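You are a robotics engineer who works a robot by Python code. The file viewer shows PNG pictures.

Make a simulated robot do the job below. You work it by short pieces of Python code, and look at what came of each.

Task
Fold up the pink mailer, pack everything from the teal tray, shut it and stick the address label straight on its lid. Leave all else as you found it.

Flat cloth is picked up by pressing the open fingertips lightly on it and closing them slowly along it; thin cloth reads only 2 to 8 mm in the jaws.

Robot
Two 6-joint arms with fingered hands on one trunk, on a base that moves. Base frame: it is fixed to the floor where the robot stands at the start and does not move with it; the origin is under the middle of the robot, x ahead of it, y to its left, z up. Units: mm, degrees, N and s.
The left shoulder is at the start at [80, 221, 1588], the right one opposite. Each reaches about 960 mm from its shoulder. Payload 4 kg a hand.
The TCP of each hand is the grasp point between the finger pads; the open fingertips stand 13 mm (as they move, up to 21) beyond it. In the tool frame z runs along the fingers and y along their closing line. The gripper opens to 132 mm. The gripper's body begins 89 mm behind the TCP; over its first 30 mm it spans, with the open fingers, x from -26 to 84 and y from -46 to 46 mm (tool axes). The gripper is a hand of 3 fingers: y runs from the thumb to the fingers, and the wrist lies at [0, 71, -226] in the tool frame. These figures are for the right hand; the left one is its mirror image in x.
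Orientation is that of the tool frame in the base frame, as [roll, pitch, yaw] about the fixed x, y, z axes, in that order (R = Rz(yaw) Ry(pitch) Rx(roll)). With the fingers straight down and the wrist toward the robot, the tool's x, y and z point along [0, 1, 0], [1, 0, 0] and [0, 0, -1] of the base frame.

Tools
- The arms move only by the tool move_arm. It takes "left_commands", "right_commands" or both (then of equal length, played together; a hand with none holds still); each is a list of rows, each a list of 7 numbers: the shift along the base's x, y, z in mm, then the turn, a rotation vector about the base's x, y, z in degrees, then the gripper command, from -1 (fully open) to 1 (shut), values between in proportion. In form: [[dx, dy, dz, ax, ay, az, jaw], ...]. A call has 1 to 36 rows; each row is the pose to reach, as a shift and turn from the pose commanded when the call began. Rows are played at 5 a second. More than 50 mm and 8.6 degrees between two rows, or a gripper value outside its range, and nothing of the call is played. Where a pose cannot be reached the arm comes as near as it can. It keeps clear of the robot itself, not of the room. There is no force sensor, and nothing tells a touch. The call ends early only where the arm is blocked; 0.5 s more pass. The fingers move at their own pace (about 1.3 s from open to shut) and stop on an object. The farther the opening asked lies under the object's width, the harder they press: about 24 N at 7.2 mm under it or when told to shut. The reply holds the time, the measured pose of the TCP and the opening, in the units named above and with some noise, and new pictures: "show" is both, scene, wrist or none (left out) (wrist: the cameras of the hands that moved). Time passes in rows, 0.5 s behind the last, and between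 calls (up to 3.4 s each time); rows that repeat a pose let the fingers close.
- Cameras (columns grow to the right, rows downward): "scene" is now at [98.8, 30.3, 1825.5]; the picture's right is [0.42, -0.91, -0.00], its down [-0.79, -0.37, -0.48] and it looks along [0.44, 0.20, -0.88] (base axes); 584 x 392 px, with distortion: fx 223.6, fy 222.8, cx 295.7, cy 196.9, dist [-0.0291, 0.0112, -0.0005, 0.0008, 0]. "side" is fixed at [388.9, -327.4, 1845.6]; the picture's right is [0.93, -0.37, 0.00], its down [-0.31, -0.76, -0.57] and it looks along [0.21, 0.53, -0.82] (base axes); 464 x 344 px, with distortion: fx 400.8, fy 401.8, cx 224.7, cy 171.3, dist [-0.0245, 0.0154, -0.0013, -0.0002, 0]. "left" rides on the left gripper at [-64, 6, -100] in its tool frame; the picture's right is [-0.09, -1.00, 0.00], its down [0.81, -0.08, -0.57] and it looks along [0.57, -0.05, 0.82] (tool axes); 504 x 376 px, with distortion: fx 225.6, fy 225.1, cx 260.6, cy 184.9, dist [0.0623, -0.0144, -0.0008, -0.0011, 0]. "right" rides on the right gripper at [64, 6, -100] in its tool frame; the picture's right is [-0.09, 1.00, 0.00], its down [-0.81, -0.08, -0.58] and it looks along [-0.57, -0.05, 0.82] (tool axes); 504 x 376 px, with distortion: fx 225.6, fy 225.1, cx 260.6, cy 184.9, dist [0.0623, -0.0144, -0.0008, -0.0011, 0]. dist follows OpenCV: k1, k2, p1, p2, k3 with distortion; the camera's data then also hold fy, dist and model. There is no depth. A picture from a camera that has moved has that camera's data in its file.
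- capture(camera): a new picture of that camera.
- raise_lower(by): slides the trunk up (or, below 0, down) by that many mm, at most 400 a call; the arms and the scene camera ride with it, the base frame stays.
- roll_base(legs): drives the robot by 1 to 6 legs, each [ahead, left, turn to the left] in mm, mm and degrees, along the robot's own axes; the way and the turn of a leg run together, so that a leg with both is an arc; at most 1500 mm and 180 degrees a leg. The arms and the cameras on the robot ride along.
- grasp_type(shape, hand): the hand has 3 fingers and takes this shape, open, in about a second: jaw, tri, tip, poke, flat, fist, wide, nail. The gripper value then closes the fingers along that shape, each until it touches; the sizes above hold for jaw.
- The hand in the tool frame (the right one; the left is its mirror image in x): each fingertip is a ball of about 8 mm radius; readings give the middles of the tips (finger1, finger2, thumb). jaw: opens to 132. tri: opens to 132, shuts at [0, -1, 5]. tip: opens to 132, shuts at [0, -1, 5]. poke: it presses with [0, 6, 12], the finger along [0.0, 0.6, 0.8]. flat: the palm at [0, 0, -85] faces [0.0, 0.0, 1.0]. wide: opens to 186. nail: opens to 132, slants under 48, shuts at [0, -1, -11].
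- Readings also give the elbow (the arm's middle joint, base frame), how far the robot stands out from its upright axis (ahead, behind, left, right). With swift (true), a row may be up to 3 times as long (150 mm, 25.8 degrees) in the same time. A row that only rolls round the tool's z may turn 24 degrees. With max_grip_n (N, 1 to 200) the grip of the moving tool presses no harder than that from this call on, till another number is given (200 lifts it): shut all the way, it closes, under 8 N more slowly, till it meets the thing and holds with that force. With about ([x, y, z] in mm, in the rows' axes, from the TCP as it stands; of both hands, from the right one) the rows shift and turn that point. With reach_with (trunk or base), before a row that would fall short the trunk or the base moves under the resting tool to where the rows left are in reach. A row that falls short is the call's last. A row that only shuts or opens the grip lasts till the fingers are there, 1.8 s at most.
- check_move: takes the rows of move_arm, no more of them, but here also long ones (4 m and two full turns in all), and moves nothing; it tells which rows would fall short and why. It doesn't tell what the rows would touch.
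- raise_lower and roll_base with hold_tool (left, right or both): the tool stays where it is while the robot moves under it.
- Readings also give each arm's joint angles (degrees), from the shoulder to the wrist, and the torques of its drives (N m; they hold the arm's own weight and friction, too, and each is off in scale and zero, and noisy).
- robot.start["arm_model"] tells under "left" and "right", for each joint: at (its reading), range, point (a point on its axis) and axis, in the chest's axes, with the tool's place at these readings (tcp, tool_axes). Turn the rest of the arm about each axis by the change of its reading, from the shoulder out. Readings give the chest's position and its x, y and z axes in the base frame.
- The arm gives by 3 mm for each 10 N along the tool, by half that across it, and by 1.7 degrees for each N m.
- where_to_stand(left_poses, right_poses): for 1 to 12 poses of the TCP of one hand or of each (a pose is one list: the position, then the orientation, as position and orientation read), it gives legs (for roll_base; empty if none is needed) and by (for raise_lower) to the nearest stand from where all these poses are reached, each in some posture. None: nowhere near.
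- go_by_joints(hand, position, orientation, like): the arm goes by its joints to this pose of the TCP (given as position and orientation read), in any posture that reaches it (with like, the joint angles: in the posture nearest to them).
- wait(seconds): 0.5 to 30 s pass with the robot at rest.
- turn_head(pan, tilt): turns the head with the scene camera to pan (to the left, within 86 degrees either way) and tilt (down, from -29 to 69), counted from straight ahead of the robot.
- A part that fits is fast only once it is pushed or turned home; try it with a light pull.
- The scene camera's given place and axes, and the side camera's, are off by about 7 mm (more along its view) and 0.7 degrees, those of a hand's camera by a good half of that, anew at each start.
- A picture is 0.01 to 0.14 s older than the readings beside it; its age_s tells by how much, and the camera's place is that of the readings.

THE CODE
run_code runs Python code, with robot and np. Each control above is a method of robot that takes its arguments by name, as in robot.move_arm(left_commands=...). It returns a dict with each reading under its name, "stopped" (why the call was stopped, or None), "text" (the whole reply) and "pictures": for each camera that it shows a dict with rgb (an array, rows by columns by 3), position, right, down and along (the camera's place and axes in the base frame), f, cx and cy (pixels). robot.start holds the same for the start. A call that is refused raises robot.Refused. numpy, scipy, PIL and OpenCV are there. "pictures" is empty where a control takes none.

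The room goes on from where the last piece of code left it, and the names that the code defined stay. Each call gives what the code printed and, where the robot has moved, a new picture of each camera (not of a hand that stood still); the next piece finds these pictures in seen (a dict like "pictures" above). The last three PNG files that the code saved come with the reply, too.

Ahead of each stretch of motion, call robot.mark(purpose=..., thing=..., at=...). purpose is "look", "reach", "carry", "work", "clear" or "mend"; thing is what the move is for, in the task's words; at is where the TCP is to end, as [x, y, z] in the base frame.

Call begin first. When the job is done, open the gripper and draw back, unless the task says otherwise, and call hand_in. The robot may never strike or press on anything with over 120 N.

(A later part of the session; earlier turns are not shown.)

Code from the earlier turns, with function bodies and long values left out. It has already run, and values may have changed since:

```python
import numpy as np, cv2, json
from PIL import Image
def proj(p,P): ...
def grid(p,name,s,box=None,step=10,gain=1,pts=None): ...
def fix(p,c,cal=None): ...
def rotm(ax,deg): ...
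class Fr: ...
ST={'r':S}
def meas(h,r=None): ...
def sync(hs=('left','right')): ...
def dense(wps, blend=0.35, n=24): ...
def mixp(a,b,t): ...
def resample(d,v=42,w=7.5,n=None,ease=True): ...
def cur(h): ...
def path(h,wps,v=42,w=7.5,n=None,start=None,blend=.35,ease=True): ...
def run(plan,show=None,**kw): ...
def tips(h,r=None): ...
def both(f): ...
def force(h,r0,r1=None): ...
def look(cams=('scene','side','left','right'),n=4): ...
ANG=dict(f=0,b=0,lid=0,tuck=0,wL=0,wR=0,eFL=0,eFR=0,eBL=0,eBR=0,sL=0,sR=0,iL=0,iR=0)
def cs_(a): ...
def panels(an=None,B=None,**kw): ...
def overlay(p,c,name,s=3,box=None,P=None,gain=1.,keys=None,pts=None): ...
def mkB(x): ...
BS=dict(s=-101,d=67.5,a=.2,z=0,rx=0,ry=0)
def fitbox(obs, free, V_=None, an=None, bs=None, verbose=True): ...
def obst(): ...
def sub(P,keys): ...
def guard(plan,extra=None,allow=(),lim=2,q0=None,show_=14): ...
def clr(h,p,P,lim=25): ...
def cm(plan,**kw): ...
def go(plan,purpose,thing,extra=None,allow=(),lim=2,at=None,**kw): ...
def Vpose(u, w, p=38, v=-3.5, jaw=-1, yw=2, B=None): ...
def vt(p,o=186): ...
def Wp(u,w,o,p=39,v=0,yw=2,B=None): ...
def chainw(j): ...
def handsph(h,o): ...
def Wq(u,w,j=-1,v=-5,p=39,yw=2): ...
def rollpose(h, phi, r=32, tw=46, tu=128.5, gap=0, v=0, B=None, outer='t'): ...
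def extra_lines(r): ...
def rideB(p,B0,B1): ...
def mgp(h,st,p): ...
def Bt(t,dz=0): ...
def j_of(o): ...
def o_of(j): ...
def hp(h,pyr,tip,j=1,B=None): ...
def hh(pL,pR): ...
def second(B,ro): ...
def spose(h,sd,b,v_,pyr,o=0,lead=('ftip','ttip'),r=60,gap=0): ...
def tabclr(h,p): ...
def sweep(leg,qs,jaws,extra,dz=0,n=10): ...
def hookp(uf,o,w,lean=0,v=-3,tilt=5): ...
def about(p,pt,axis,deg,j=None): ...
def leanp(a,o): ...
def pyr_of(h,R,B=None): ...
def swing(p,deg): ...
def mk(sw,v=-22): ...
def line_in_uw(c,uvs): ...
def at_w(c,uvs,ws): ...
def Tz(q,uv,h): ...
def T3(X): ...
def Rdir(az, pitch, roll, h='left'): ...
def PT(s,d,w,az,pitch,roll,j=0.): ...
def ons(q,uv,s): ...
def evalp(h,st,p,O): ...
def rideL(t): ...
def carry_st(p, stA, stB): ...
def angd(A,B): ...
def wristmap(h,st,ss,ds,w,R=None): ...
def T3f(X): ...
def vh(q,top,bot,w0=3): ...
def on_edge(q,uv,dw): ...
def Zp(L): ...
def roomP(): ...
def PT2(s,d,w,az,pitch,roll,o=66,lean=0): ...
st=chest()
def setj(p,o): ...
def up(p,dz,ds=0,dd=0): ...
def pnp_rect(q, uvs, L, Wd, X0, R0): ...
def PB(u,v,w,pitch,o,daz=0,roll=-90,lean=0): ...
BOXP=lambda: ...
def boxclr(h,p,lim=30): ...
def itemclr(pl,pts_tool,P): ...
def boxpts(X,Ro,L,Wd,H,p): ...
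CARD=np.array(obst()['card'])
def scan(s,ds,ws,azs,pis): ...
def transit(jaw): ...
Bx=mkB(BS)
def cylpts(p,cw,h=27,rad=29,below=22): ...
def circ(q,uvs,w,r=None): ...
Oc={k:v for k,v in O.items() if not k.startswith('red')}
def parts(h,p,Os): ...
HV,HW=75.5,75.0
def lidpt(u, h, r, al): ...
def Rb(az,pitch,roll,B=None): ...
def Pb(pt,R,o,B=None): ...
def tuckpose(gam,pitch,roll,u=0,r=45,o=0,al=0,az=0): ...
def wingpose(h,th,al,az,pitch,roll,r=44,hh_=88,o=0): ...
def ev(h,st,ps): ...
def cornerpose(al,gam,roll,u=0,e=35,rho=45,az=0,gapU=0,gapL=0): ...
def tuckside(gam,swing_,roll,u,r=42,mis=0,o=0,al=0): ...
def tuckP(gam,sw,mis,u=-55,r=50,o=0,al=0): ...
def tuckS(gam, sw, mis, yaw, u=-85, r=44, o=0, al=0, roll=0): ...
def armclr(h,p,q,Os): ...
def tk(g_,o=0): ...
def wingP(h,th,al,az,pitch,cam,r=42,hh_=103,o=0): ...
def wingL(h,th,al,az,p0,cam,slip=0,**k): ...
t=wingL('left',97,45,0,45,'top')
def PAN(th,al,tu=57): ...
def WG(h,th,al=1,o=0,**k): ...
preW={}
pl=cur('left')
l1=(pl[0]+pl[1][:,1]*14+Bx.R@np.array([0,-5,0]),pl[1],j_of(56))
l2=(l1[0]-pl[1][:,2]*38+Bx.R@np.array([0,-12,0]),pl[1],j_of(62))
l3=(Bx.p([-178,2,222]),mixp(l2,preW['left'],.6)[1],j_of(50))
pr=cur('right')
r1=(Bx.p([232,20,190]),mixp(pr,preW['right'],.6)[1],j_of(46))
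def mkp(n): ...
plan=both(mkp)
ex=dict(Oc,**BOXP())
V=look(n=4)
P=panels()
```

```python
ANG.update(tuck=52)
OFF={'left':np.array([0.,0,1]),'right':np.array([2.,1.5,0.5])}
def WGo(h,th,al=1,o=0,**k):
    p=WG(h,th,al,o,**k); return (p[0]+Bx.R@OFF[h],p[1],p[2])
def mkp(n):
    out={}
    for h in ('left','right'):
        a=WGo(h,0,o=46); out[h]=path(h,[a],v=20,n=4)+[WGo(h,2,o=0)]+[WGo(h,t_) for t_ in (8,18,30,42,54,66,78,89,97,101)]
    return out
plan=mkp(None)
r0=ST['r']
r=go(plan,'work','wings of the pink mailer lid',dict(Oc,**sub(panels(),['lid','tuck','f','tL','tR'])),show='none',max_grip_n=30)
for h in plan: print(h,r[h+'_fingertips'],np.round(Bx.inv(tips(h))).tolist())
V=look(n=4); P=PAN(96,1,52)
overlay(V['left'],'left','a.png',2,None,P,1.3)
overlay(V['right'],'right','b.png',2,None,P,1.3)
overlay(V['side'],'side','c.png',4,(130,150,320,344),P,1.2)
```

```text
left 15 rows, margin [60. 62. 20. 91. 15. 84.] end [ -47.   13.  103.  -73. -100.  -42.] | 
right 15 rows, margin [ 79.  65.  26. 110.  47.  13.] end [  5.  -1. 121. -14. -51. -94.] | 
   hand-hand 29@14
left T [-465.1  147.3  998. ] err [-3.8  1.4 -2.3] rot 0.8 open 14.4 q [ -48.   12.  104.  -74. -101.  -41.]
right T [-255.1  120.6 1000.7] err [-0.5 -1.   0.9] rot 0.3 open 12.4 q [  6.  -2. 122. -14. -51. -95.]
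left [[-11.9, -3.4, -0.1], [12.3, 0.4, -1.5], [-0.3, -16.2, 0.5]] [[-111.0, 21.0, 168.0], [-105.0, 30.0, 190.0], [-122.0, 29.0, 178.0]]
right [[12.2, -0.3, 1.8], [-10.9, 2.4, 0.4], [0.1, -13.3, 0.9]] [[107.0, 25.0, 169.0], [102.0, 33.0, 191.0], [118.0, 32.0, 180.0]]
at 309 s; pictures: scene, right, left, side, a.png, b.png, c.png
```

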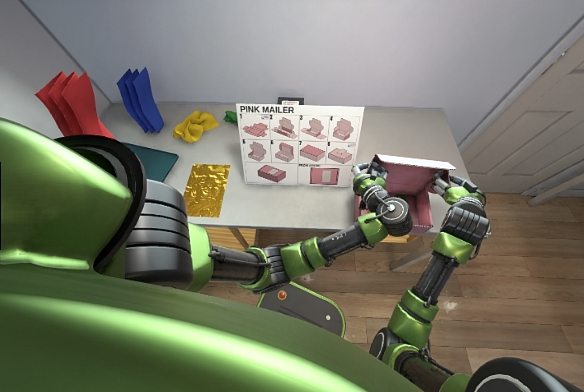

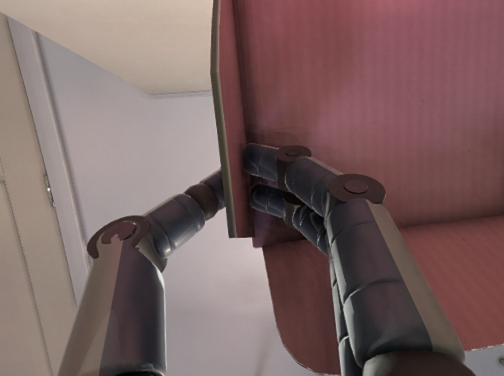

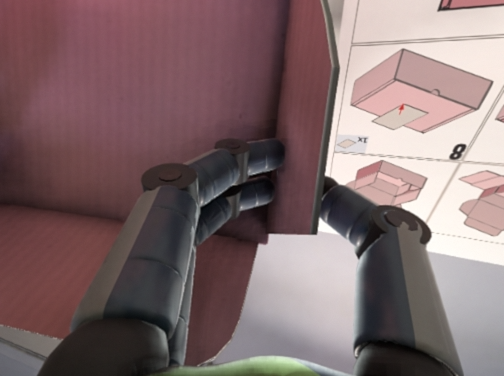

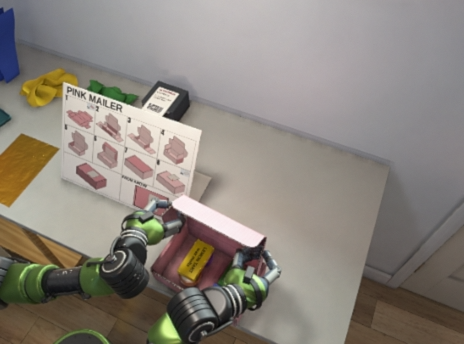

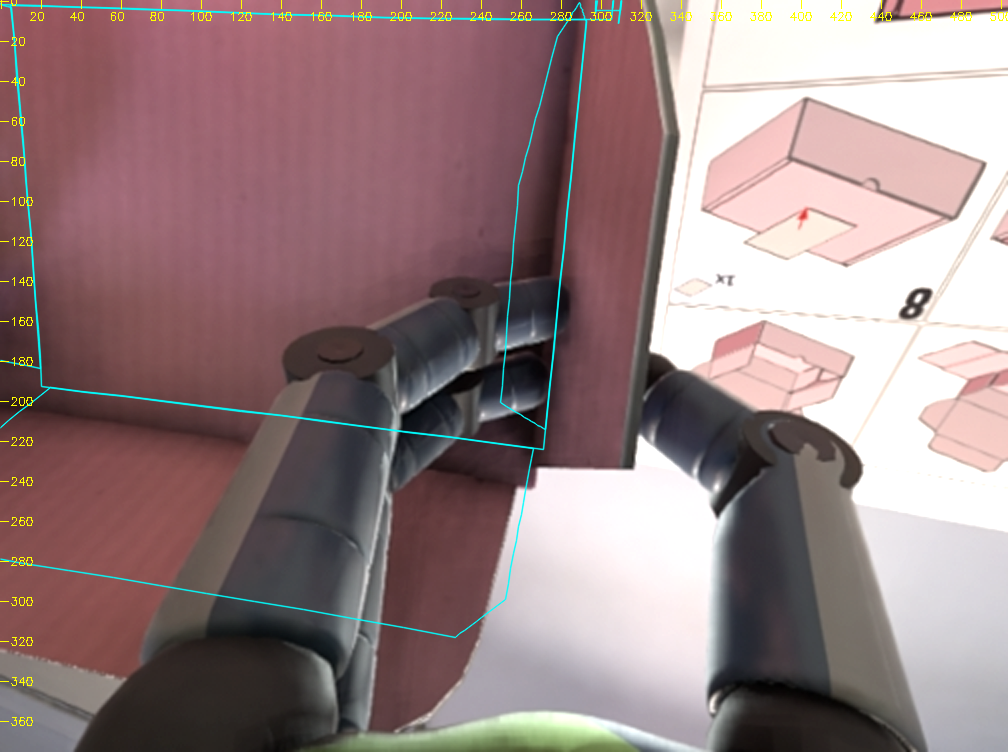

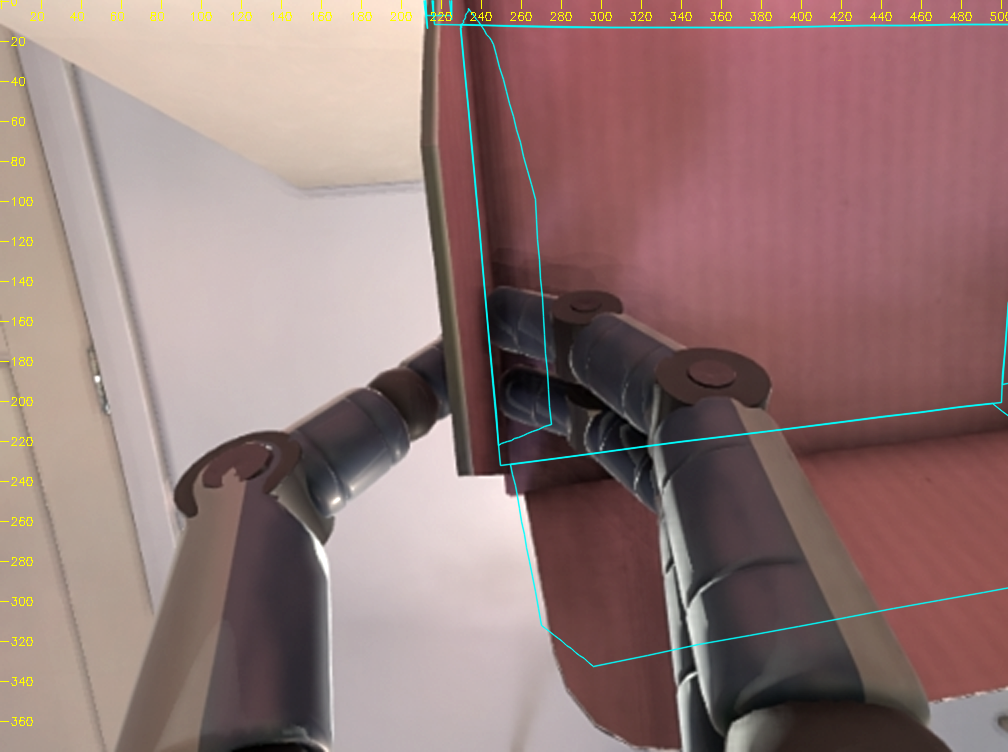

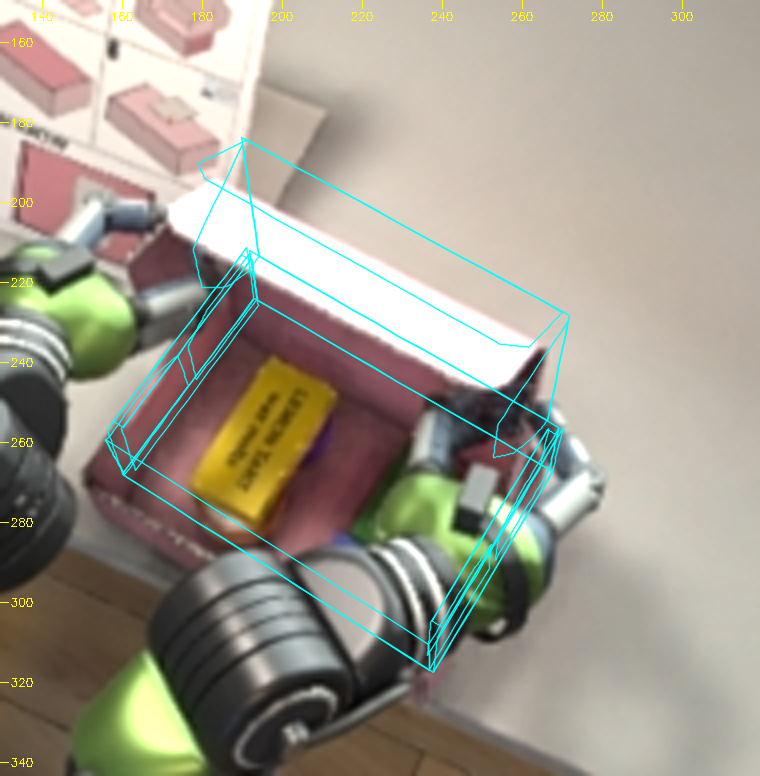

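```python
grid(V['side'],'a.png',6,(135,180,295,335),10,1.1)
grid(V['scene'],'b.png',8,(340,140,470,250),10,1.2)
P=panels(); print({k:len(v) for k,v in P.items()}); print(np.round(Bx.inv(P['lid'])))
```

```text
{'base': 4, 'f': 4, 'eFL': 5, 'eFR': 5, 'b': 4, 'eBL': 5, 'eBR': 5, 'lid': 4, 'wL': 6, 'wR': 6, 'tuck': 6, 'sL': 4, 'tL': 4, 'iL': 4, 'sR': 4, 'tR': 4, 'iR': 4}
[[-110.   76.   74.]
 [ 110.   76.   74.]
 [ 110.   73.  223.]
 [-110.   73.  223.]]
at 309 s; pictures: a.png, b.png
```

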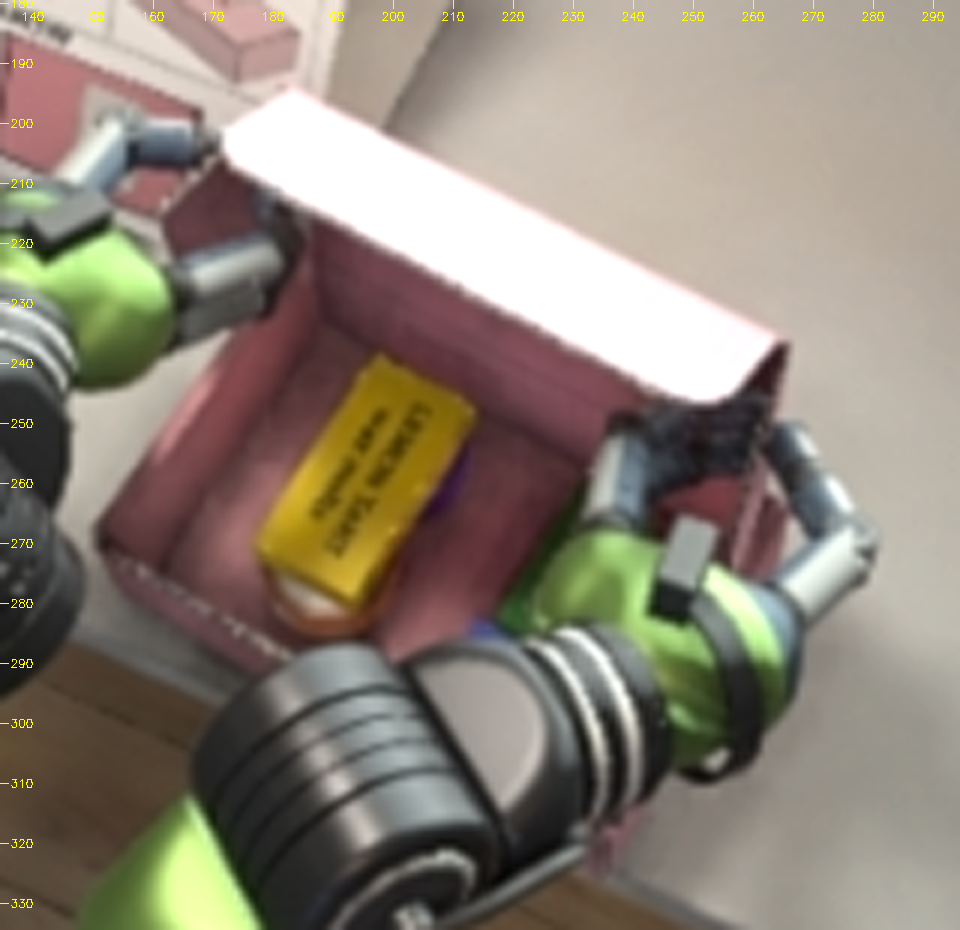

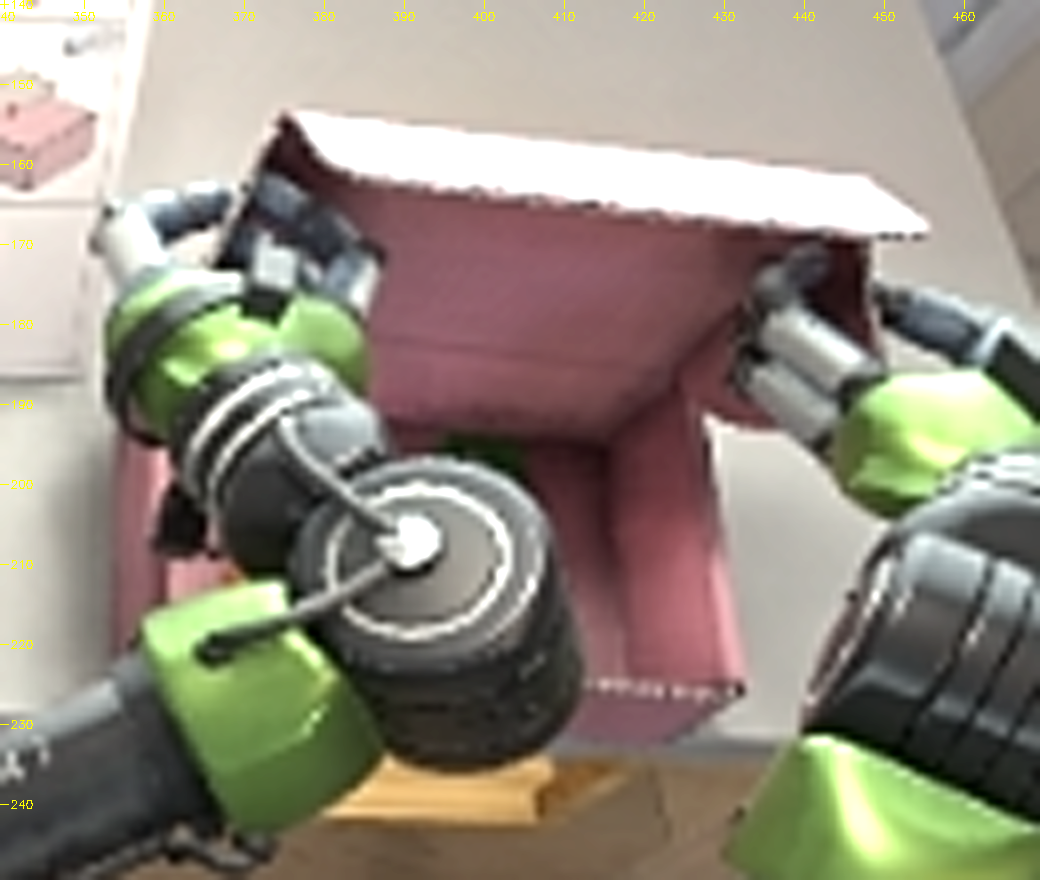

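```python
obs=[('left','wL',3,(335,66)),('left','wL',4,(313.5,233)),('left','lid',3,(267,242)),('right','wR',3,(213.5,72)),('right','wR',4,(231.5,237)),('right','lid',2,(252.5,247)),
('side','f',3,(151.5,270)),('side','lid',2,(266,237)),('side','tuck',0,(183.5,194)),('side','wL',4,(161,215.5)),('side','wR',4,(256.5,269)),('side','b',0,(187.5,233)),
('scene','f',2,(431,225.5)),('scene','f',1,(421,232.5)),('scene','lid',3,(374.5,154)),('scene','b',1,(415.5,195)),('scene','tuck',2,(455.5,168))]
print(np.round(Bx.inv(panels()['b'])))
an=dict(ANG,wL=75,wR=80)
an,bs=fitbox(obs,['s','d','a','f','lid','wL','wR','tuck'],an=an)
ANG.update(an);BS.update(bs);Bx=mkB(BS); P=panels()
for h in ('left','right'): print(h,np.round(Bx.inv(tips(h))).tolist(),np.round(Bx.inv(cur(h)[0]+cur(h)[1][:,2]*5)))
overlay(V['left'],'left','a.png',2,None,P,1.3)
overlay(V['right'],'right','b.png',2,None,P,1.3)
overlay(V['side'],'side','c.png',4,(130,150,320,344),P,1.2)
```

```text
[[-118.   77.    2.]
 [ 118.   77.    2.]
 [ 118.   76.   74.]
 [-118.   76.   74.]]
{'s': '-364.7±1.2', 'd': '79.8±2.1', 'a': '-5.7±0.6', 'f': '90.1±2.9', 'lid': '1.0±0.9', 'wL': '68.6±1.6', 'wR': '78.9±1.5', 'tuck': '53.5±4.3'} rms 0.37 max 1.5
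left [[-111.0, 53.0, 168.0], [-105.0, 61.0, 190.0], [-122.0, 61.0, 178.0]] [-102.   64.  178.]
right [[106.0, 48.0, 169.0], [102.0, 56.0, 191.0], [118.0, 54.0, 180.0]] [104.  57. 178.]
at 309 s; pictures: a.png, b.png, c.png
```

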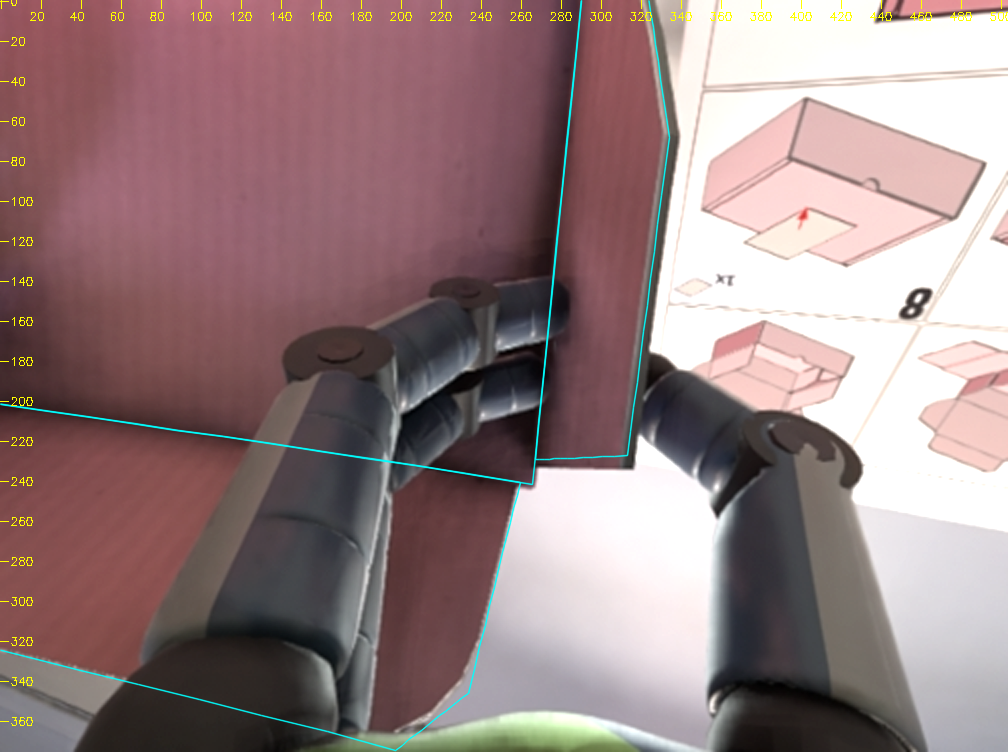

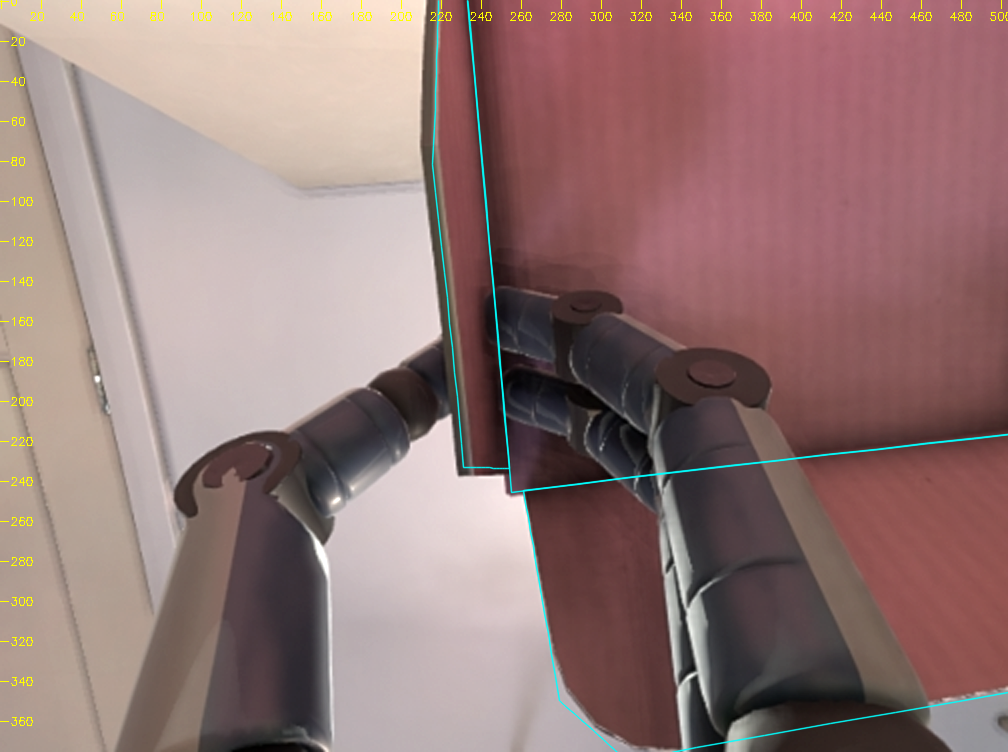

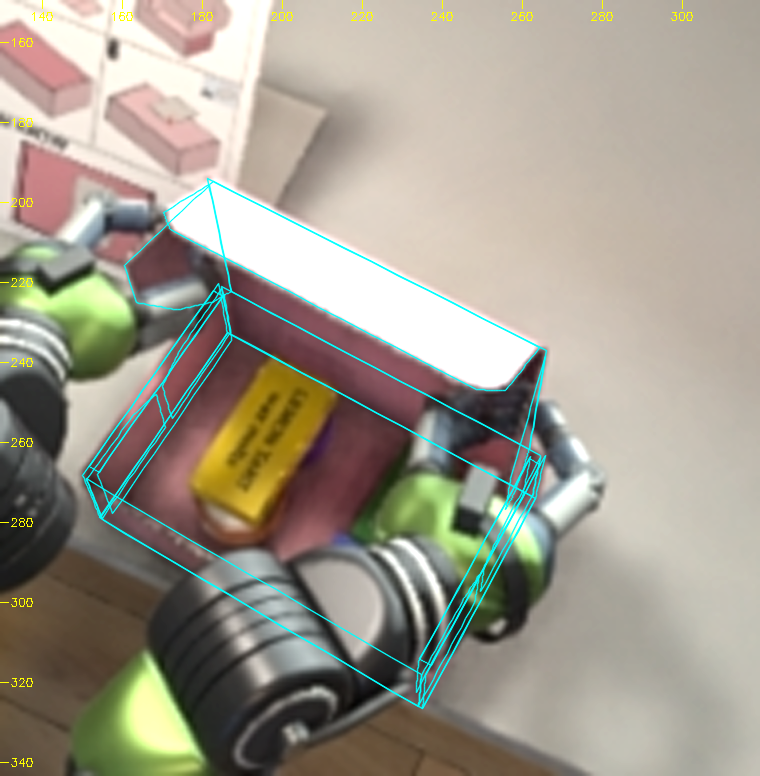

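```python
def shB(p,d): return (p[0]+Bx.R@np.array(d,float),p[1],p[2])
pl,pr=cur('left'),cur('right')
plan={'left':[shB(pl,[4,-1,0]),shB(pl,[8,-2,0]),shB(pl,[11,-2.5,0])],'right':[shB(pr,[-3,0,0]),shB(pr,[-6,0,0]),shB(pr,[-8,0,0])]}
r0=ST['r']
r=go(plan,'work','wings of the pink mailer lid',dict(Oc,**sub(panels(),['tuck','f','tL','tR'])),show='none')
for h in plan: print(h,r[h+'_fingertips'],np.round(Bx.inv(tips(h))).tolist(),force(h,r0)[0].round(1))
V=look(n=4); P=panels(wL=90,wR=100)
overlay(V['left'],'left','a.png',2,None,P,1.3)
overlay(V['right'],'right','b.png',2,None,P,1.3)
overlay(V['side'],'side','c.png',4,(130,150,320,344),P,1.2)
```

```text
left 3 rows, margin [ 59.  80.  44.  91.  14. 130.] end [ -48.   14.  101.  -73. -101.  -41.] | 
right 3 rows, margin [102.  64.  25. 148.  64.  78.] end [  4.  -2. 122. -16. -51. -93.] | 
   hand-hand 10@2
left T [-457.3  143.2  998.1] err [-6.2  3.1 -2.2] rot 1.2 open 12.5 q [ -49.   13.  103.  -74. -102.  -40.]
right T [-259.9  120.8  998.3] err [ 1.2 -3.7 -1.5] rot 0.6 open 11.7 q [  5.  -3. 123. -16. -51. -93.]
left [[-11.3, -1.0, 2.3], [12.1, -0.8, -0.3], [-0.2, -17.0, 2.8]] [[-100.0, 51.0, 167.0], [-98.0, 59.0, 189.0], [-114.0, 60.0, 177.0]] [ 7.   2.  -1.6]
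right [[12.3, 1.3, 4.1], [-11.8, 0.1, 0.1], [0.1, -15.2, 1.2]] [[99.0, 49.0, 166.0], [99.0, 56.0, 189.0], [115.0, 55.0, 178.0]] [-8.2 -4.3 -0.8]
at 310 s; pictures: scene, right, left, side, a.png, b.png, c.png
```

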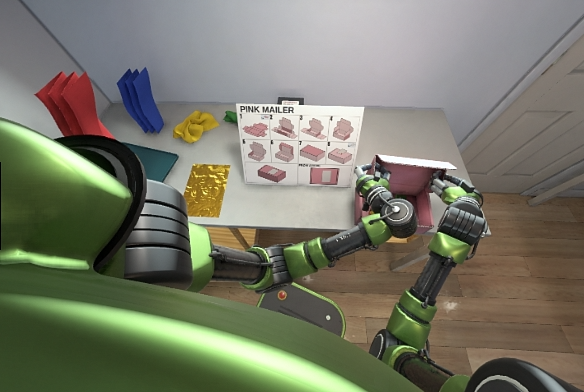

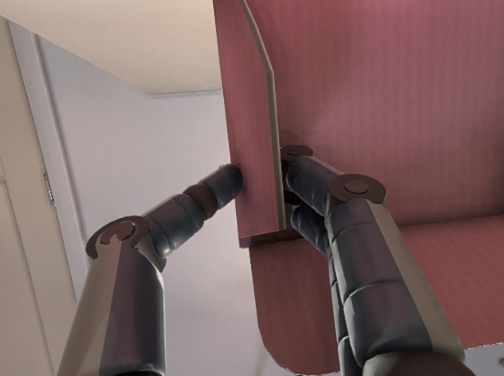

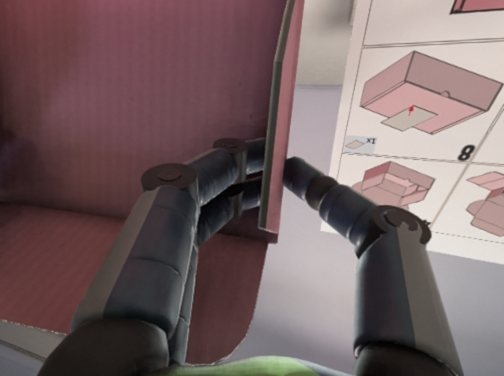

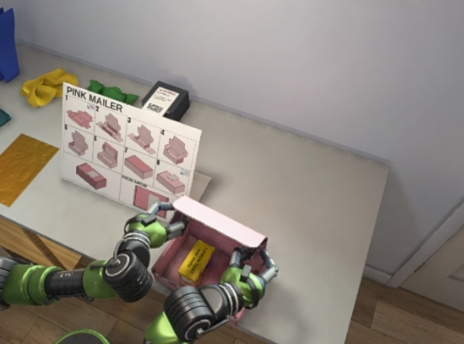

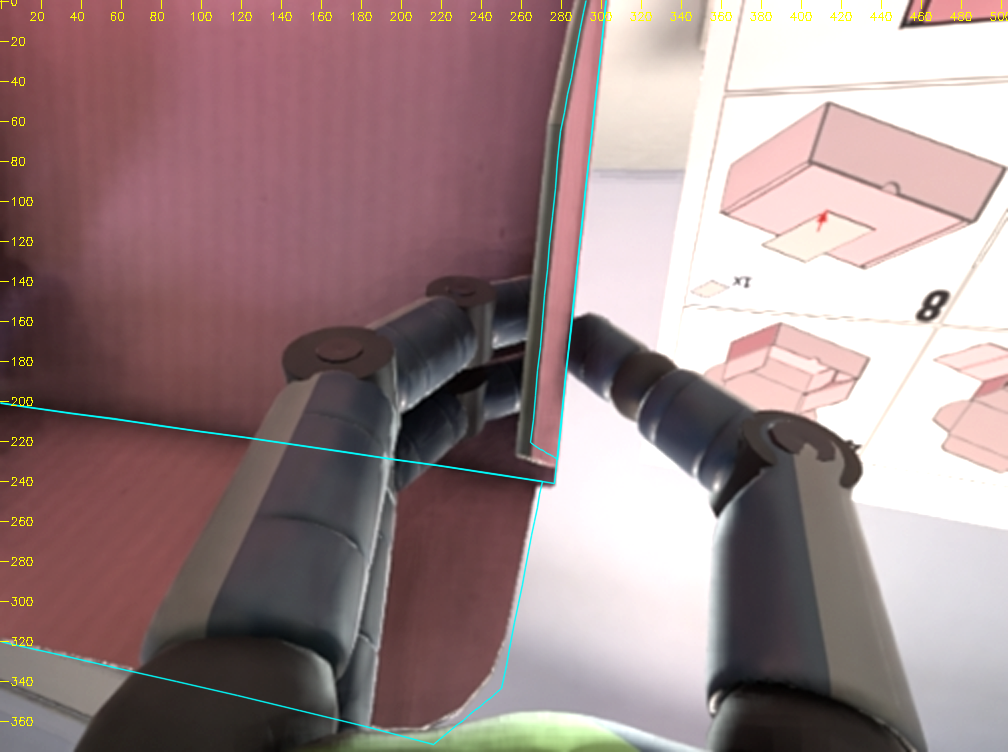

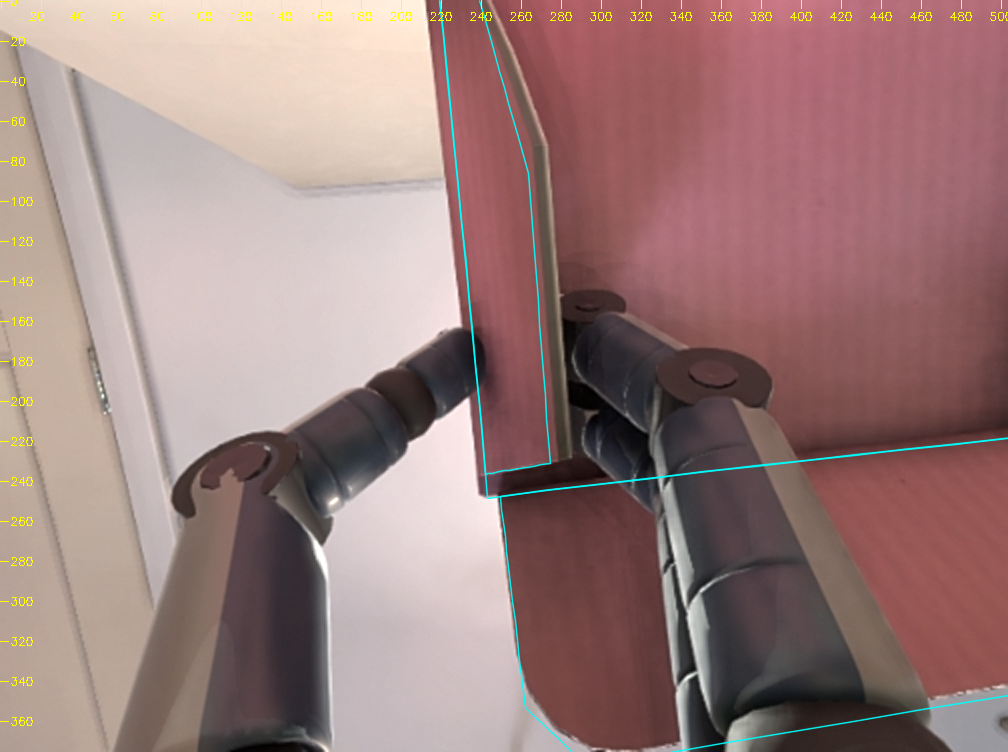

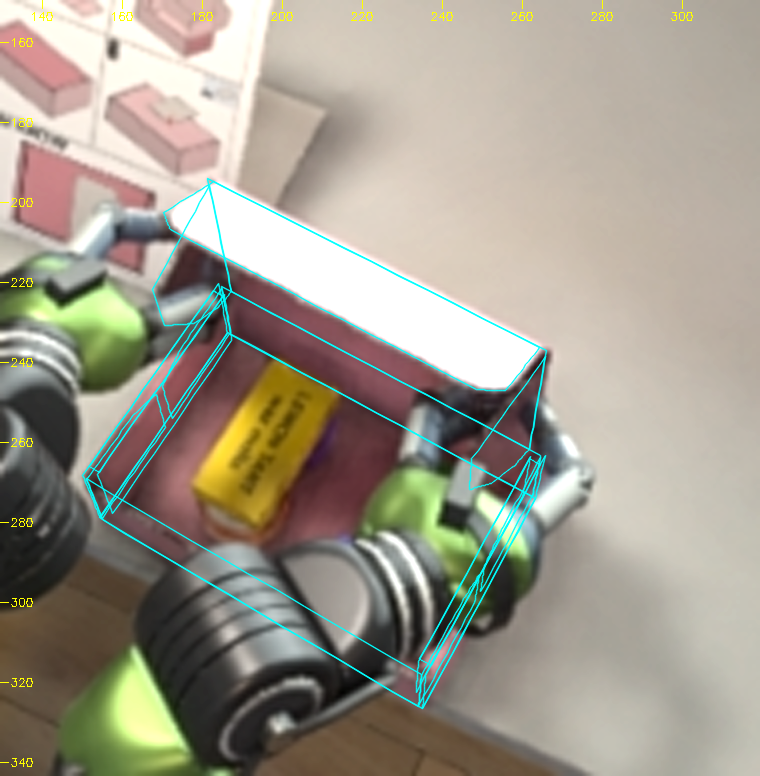

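```python
import inspect, time
V=look()
ANG.update(wL=91,wR=102)
def mosaic(ims,name,cols=2):
    H=max(i.shape[0] for i in ims); W=max(i.shape[1] for i in ims)
    rows=(len(ims)+cols-1)//cols
    M=np.zeros((H*rows,W*cols,3),np.uint8)
    for k,i in enumerate(ims): M[k//cols*H:k//cols*H+i.shape[0],k%cols*W:k%cols*W+i.shape[1]]=i
    Image.fromarray(M).save(name)
mosaic([cv2.resize(V[c]['rgb'],None,fx=1.6,fy=1.6,interpolation=cv2.INTER_CUBIC) for c in ['scene','side','left','right']],'m.png')
for c in ['scene','side']:
    uv=proj(fix(V[c],c),np.vstack(list(BOXP().values()))); print(c,uv.min(0),uv.max(0))
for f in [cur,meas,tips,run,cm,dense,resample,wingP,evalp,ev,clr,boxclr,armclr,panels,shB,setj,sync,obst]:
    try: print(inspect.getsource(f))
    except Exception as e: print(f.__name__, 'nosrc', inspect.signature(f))
```

```text
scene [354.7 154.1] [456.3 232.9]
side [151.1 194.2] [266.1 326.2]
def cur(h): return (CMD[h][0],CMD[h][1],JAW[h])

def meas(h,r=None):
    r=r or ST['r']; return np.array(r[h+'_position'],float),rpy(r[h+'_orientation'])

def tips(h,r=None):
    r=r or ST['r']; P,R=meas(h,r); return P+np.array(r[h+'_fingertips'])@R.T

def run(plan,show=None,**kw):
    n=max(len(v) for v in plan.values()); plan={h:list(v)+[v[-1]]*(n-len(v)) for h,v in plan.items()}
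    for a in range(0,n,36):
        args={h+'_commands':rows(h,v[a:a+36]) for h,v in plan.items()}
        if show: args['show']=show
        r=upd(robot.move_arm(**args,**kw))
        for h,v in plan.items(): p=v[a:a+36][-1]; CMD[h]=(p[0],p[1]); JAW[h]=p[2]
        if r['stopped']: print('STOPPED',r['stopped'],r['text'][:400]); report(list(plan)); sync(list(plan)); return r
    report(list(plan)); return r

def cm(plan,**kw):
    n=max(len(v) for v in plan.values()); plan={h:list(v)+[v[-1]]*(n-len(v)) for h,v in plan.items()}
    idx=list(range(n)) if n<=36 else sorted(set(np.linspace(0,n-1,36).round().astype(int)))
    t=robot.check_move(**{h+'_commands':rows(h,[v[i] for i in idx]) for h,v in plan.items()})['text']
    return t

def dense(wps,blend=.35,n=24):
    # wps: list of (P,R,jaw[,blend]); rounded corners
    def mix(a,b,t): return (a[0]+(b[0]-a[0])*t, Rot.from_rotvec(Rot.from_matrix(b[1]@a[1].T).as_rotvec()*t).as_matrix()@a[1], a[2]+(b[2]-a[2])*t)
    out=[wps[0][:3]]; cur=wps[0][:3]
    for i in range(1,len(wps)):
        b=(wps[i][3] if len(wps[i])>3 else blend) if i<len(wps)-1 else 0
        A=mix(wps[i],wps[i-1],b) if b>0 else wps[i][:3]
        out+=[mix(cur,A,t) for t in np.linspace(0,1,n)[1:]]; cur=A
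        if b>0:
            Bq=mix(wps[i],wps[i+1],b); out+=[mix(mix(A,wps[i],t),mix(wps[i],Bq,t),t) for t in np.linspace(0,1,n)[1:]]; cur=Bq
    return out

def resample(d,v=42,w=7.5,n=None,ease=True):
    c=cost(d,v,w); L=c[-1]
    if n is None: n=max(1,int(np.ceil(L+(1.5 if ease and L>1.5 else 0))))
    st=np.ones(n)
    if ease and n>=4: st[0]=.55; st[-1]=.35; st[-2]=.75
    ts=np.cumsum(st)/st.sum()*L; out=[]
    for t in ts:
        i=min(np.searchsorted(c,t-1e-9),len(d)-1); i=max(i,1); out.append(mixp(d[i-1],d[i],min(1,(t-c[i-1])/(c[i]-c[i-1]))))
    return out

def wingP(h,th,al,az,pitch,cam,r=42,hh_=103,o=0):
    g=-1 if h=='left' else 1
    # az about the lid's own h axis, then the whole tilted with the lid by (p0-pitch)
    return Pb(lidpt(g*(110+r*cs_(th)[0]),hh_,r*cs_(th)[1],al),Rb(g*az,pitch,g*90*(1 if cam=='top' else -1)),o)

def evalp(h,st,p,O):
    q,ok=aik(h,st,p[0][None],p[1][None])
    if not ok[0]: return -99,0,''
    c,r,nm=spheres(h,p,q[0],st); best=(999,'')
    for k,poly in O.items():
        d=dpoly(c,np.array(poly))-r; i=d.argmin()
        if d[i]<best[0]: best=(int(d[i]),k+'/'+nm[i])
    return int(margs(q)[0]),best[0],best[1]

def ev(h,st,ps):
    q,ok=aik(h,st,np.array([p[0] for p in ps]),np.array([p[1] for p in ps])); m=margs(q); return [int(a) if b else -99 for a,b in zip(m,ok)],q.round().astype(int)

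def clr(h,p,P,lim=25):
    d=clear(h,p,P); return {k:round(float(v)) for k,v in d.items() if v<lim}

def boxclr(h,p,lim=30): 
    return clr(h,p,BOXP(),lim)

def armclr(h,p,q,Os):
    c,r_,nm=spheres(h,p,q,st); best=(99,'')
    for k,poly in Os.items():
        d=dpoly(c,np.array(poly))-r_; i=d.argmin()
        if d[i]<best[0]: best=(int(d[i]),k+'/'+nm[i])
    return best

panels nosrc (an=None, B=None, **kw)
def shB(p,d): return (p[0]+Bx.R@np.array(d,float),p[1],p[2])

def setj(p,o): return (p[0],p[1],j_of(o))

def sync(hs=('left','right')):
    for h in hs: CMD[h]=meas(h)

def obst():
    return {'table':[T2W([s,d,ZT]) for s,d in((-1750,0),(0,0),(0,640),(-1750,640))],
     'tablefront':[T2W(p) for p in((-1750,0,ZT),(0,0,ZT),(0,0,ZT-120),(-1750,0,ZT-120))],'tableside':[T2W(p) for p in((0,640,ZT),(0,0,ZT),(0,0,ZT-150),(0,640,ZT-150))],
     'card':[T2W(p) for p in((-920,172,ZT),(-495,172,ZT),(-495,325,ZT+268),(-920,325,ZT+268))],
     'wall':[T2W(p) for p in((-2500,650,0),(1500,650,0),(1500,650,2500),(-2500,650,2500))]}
at 310 s; pictures: m.png
```

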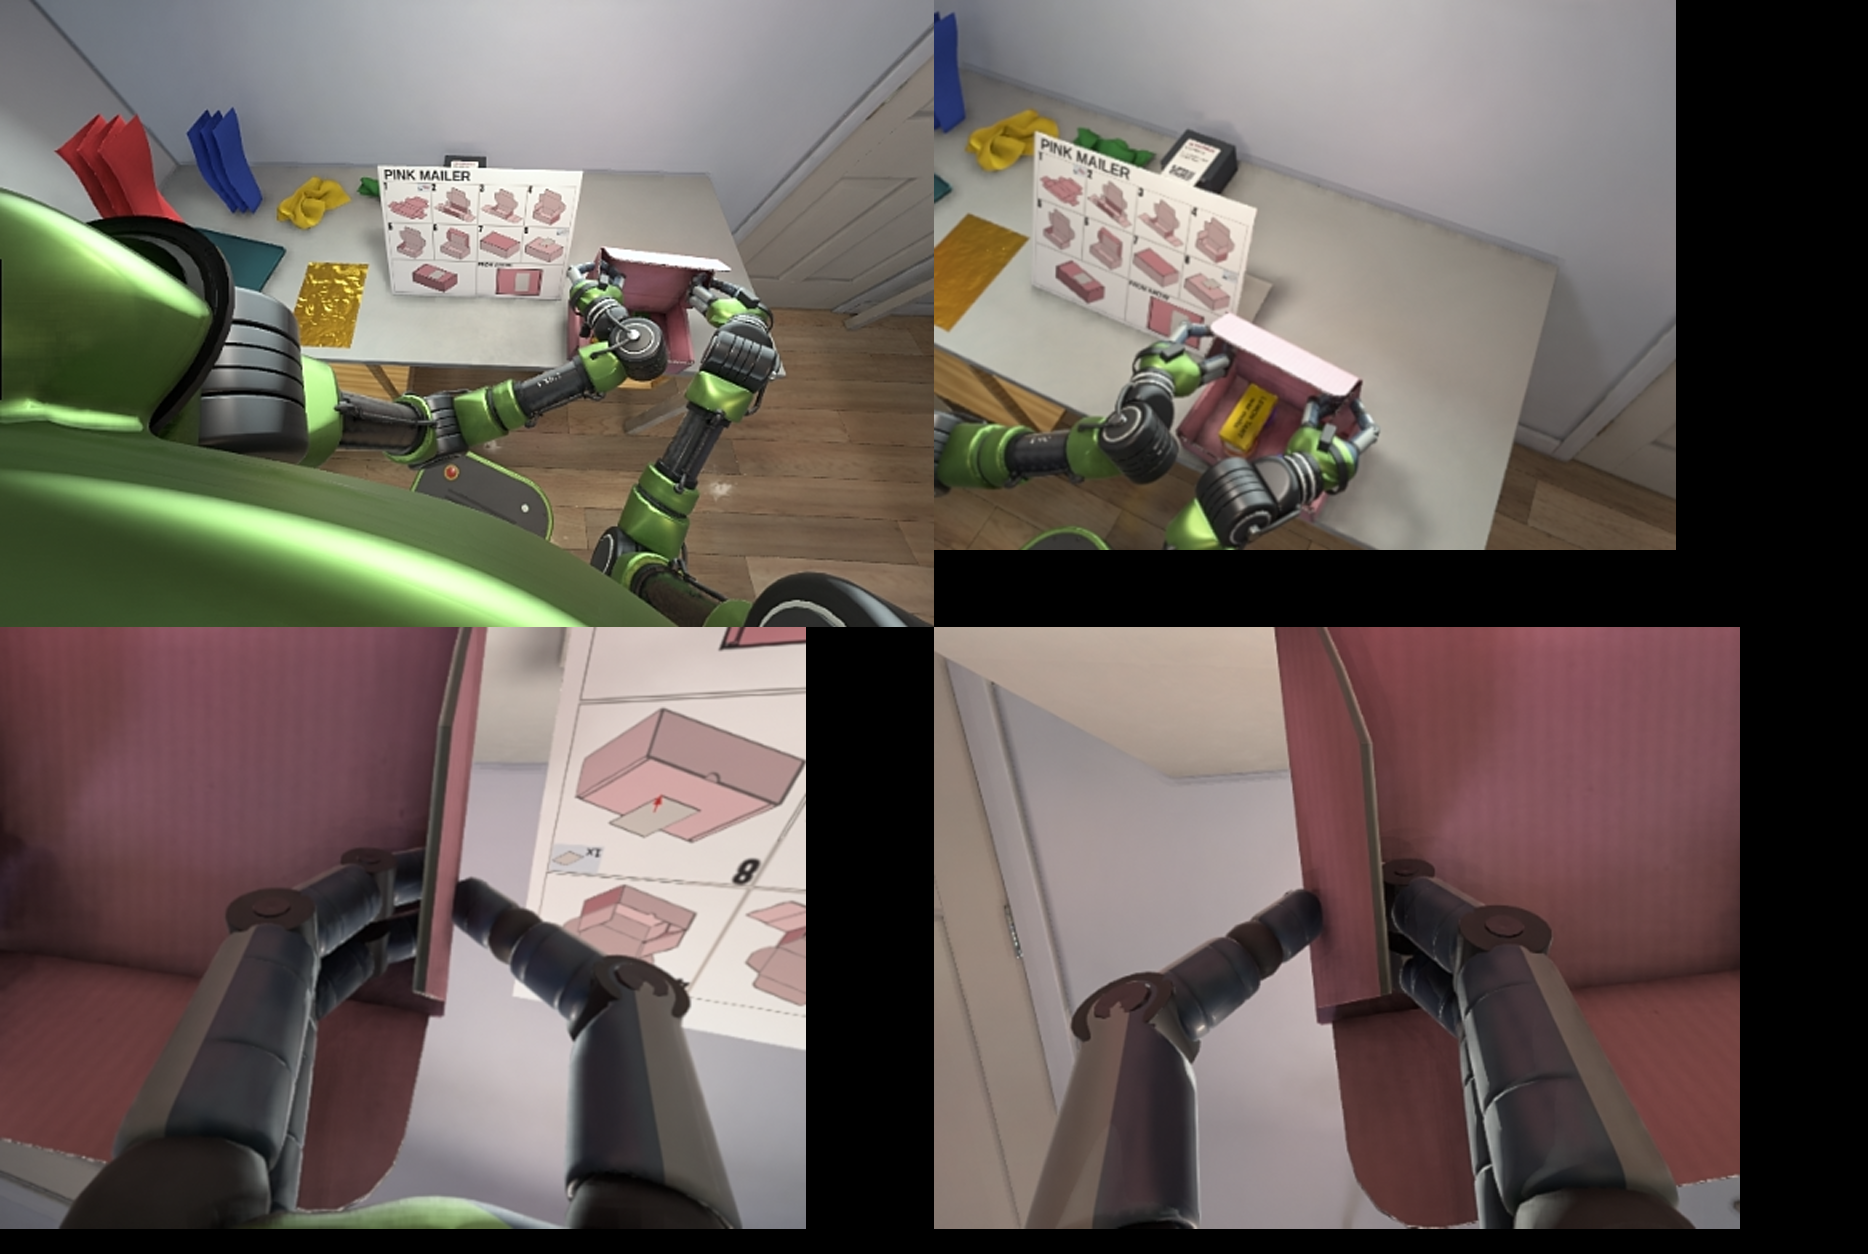

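```python
a=overlay(V['side'],'side',None,s=5,box=(140,180,290,335),P=BOXP())
b=overlay(V['scene'],'scene',None,s=6,box=(340,140,490,250),P=BOXP())
mosaic([a,b],'m1.png')
a=overlay(V['left'],'left',None,s=2,P=BOXP(),gain=1.3); b=overlay(V['right'],'right',None,s=2,P=BOXP(),gain=1.3)
mosaic([a,b],'m2.png')
P=panels()
toB=lambda p:(np.array(p)-Bx.p([0,0,0]))@Bx.R
for k in ['wL','wR','lid','tuck','iL','iR','tL','tR','f']: print(k,toB(P[k]).round(0).tolist())
for h in ['left','right']:
    print(h,'tips',toB(tips(h)).round(1).tolist(),'cmd',toB(cur(h)[0]).round(1),'meas',toB(meas(h)[0]).round(1), (Bx.R.T@cur(h)[1]).round(2).tolist(), ST['r'][h+'_joint angles'])
print(HV,HW)
```

```text
wL [[-110.0, 76.0, 75.0], [-110.0, 61.0, 78.0], [-109.0, 35.0, 99.0], [-109.0, 9.0, 140.0], [-109.0, 8.0, 190.0], [-110.0, 71.0, 215.0]]
wR [[110.0, 76.0, 75.0], [107.0, 61.0, 78.0], [102.0, 36.0, 99.0], [97.0, 11.0, 140.0], [97.0, 9.0, 190.0], [110.0, 71.0, 215.0]]
lid [[-110.0, 76.0, 74.0], [110.0, 76.0, 74.0], [110.0, 71.0, 223.0], [-110.0, 71.0, 223.0]]
tuck [[-106.0, 71.0, 223.0], [106.0, 71.0, 223.0], [106.0, 25.0, 255.0], [94.0, 15.0, 261.0], [-94.0, 15.0, 261.0], [-106.0, 25.0, 255.0]]
iL [[-113.0, -71.0, 75.0], [-113.0, 72.0, 75.0], [-113.0, 72.0, 7.0], [-113.0, -71.0, 7.0]]
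iR [[113.0, -72.0, 75.0], [113.0, 71.0, 75.0], [113.0, 71.0, 7.0], [113.0, -72.0, 7.0]]
tL [[-120.0, -70.0, 75.0], [-120.0, 70.0, 75.0], [-113.0, 70.0, 75.0], [-113.0, -70.0, 75.0]]
tR [[120.0, -70.0, 75.0], [120.0, 70.0, 75.0], [113.0, 70.0, 75.0], [113.0, -70.0, 75.0]]
f [[-118.0, -77.0, 2.0], [118.0, -77.0, 2.0], [118.0, -77.0, 73.0], [-118.0, -77.0, 73.0]]
left tips [[-100.0, 51.4, 167.1], [-98.0, 58.9, 189.3], [-114.4, 60.1, 176.9]] cmd [-92.2  56.9 180.5] meas [-98.4  53.9 178.3] [[0.11, 0.97, 0.22], [0.42, -0.25, 0.87], [0.9, -0.0, -0.44]] [-48.6, 13.4, 0.0, 102.6, -74.2, -102.3, -40.5]
right tips [[99.2, 49.3, 165.7], [99.3, 56.4, 189.1], [115.1, 54.6, 177.9]] cmd [ 96.6  52.5 180. ] meas [100.2  51.2 178.5] [[0.07, -0.99, -0.15], [-0.43, -0.17, 0.89], [-0.9, -0.0, -0.44]] [4.7, -2.8, 0.0, 122.8, -15.9, -51.1, -92.9]
75.5 75.0
at 310 s; pictures: m1.png
```

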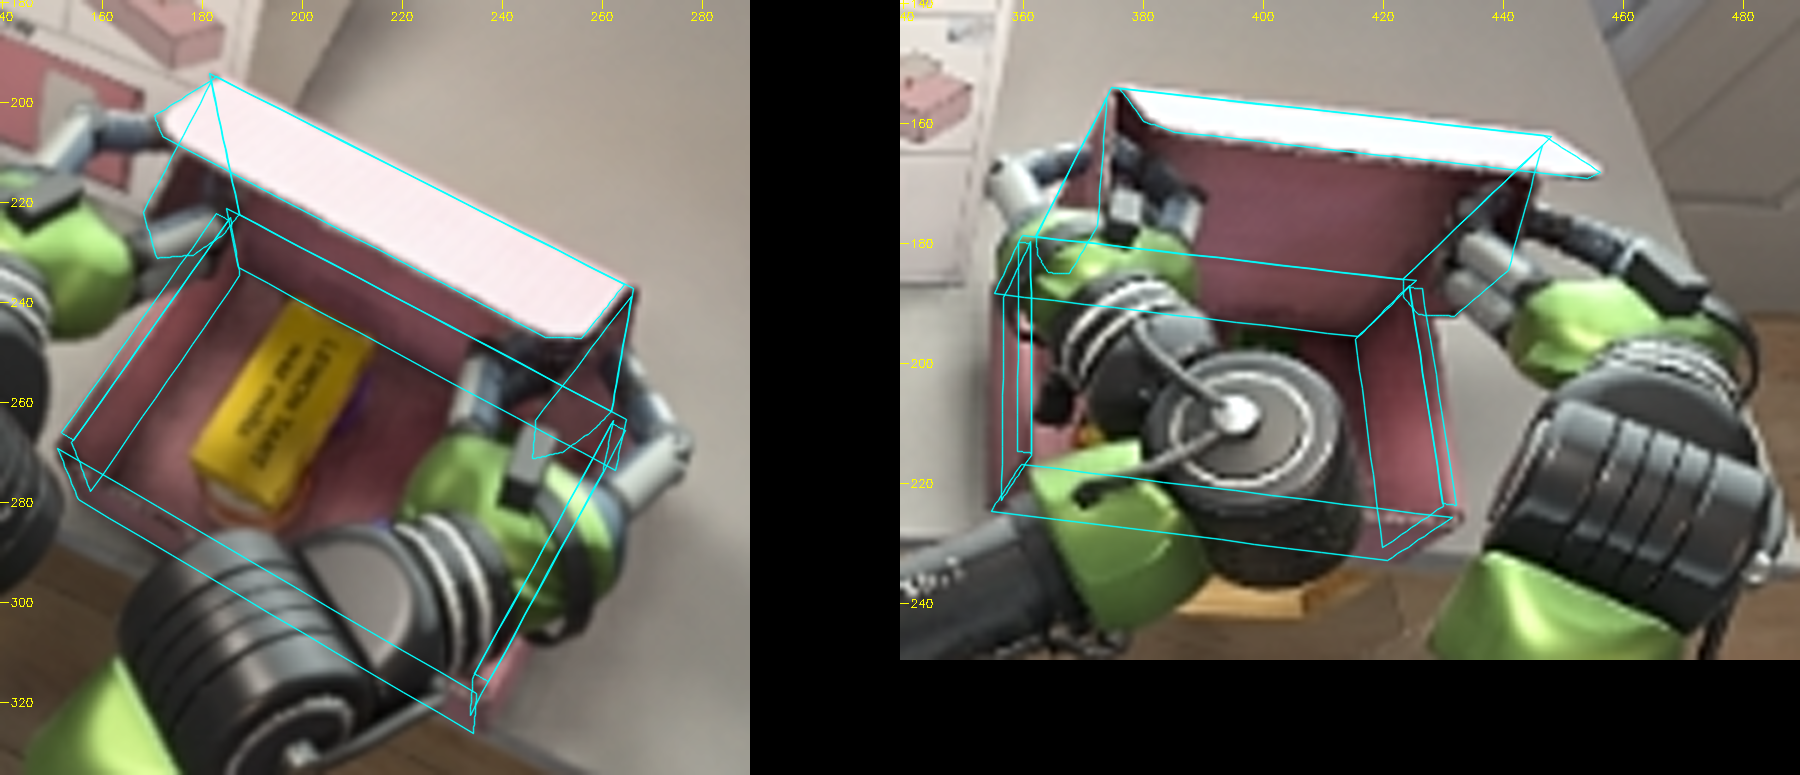

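View m2.png

```text
The path m2.png is not an absolute path, it should start with `/`. Maybe you meant /m2.png?
```

```python
import os; print(os.getcwd())
grid(V['side'],'g1.png',8,(140,180,290,335),10,1.3)
grid(V['scene'],'g2.png',10,(345,145,465,245),10,1.3)
a=overlay(V['left'],'left',None,s=2,P=BOXP(),gain=1.3); b=overlay(V['right'],'right',None,s=2,P=BOXP(),gain=1.3)
mosaic([a,b],'m3.png')
```

```text
/workdir/runs/start0
at 310 s; pictures: g1.png, g2.png
```

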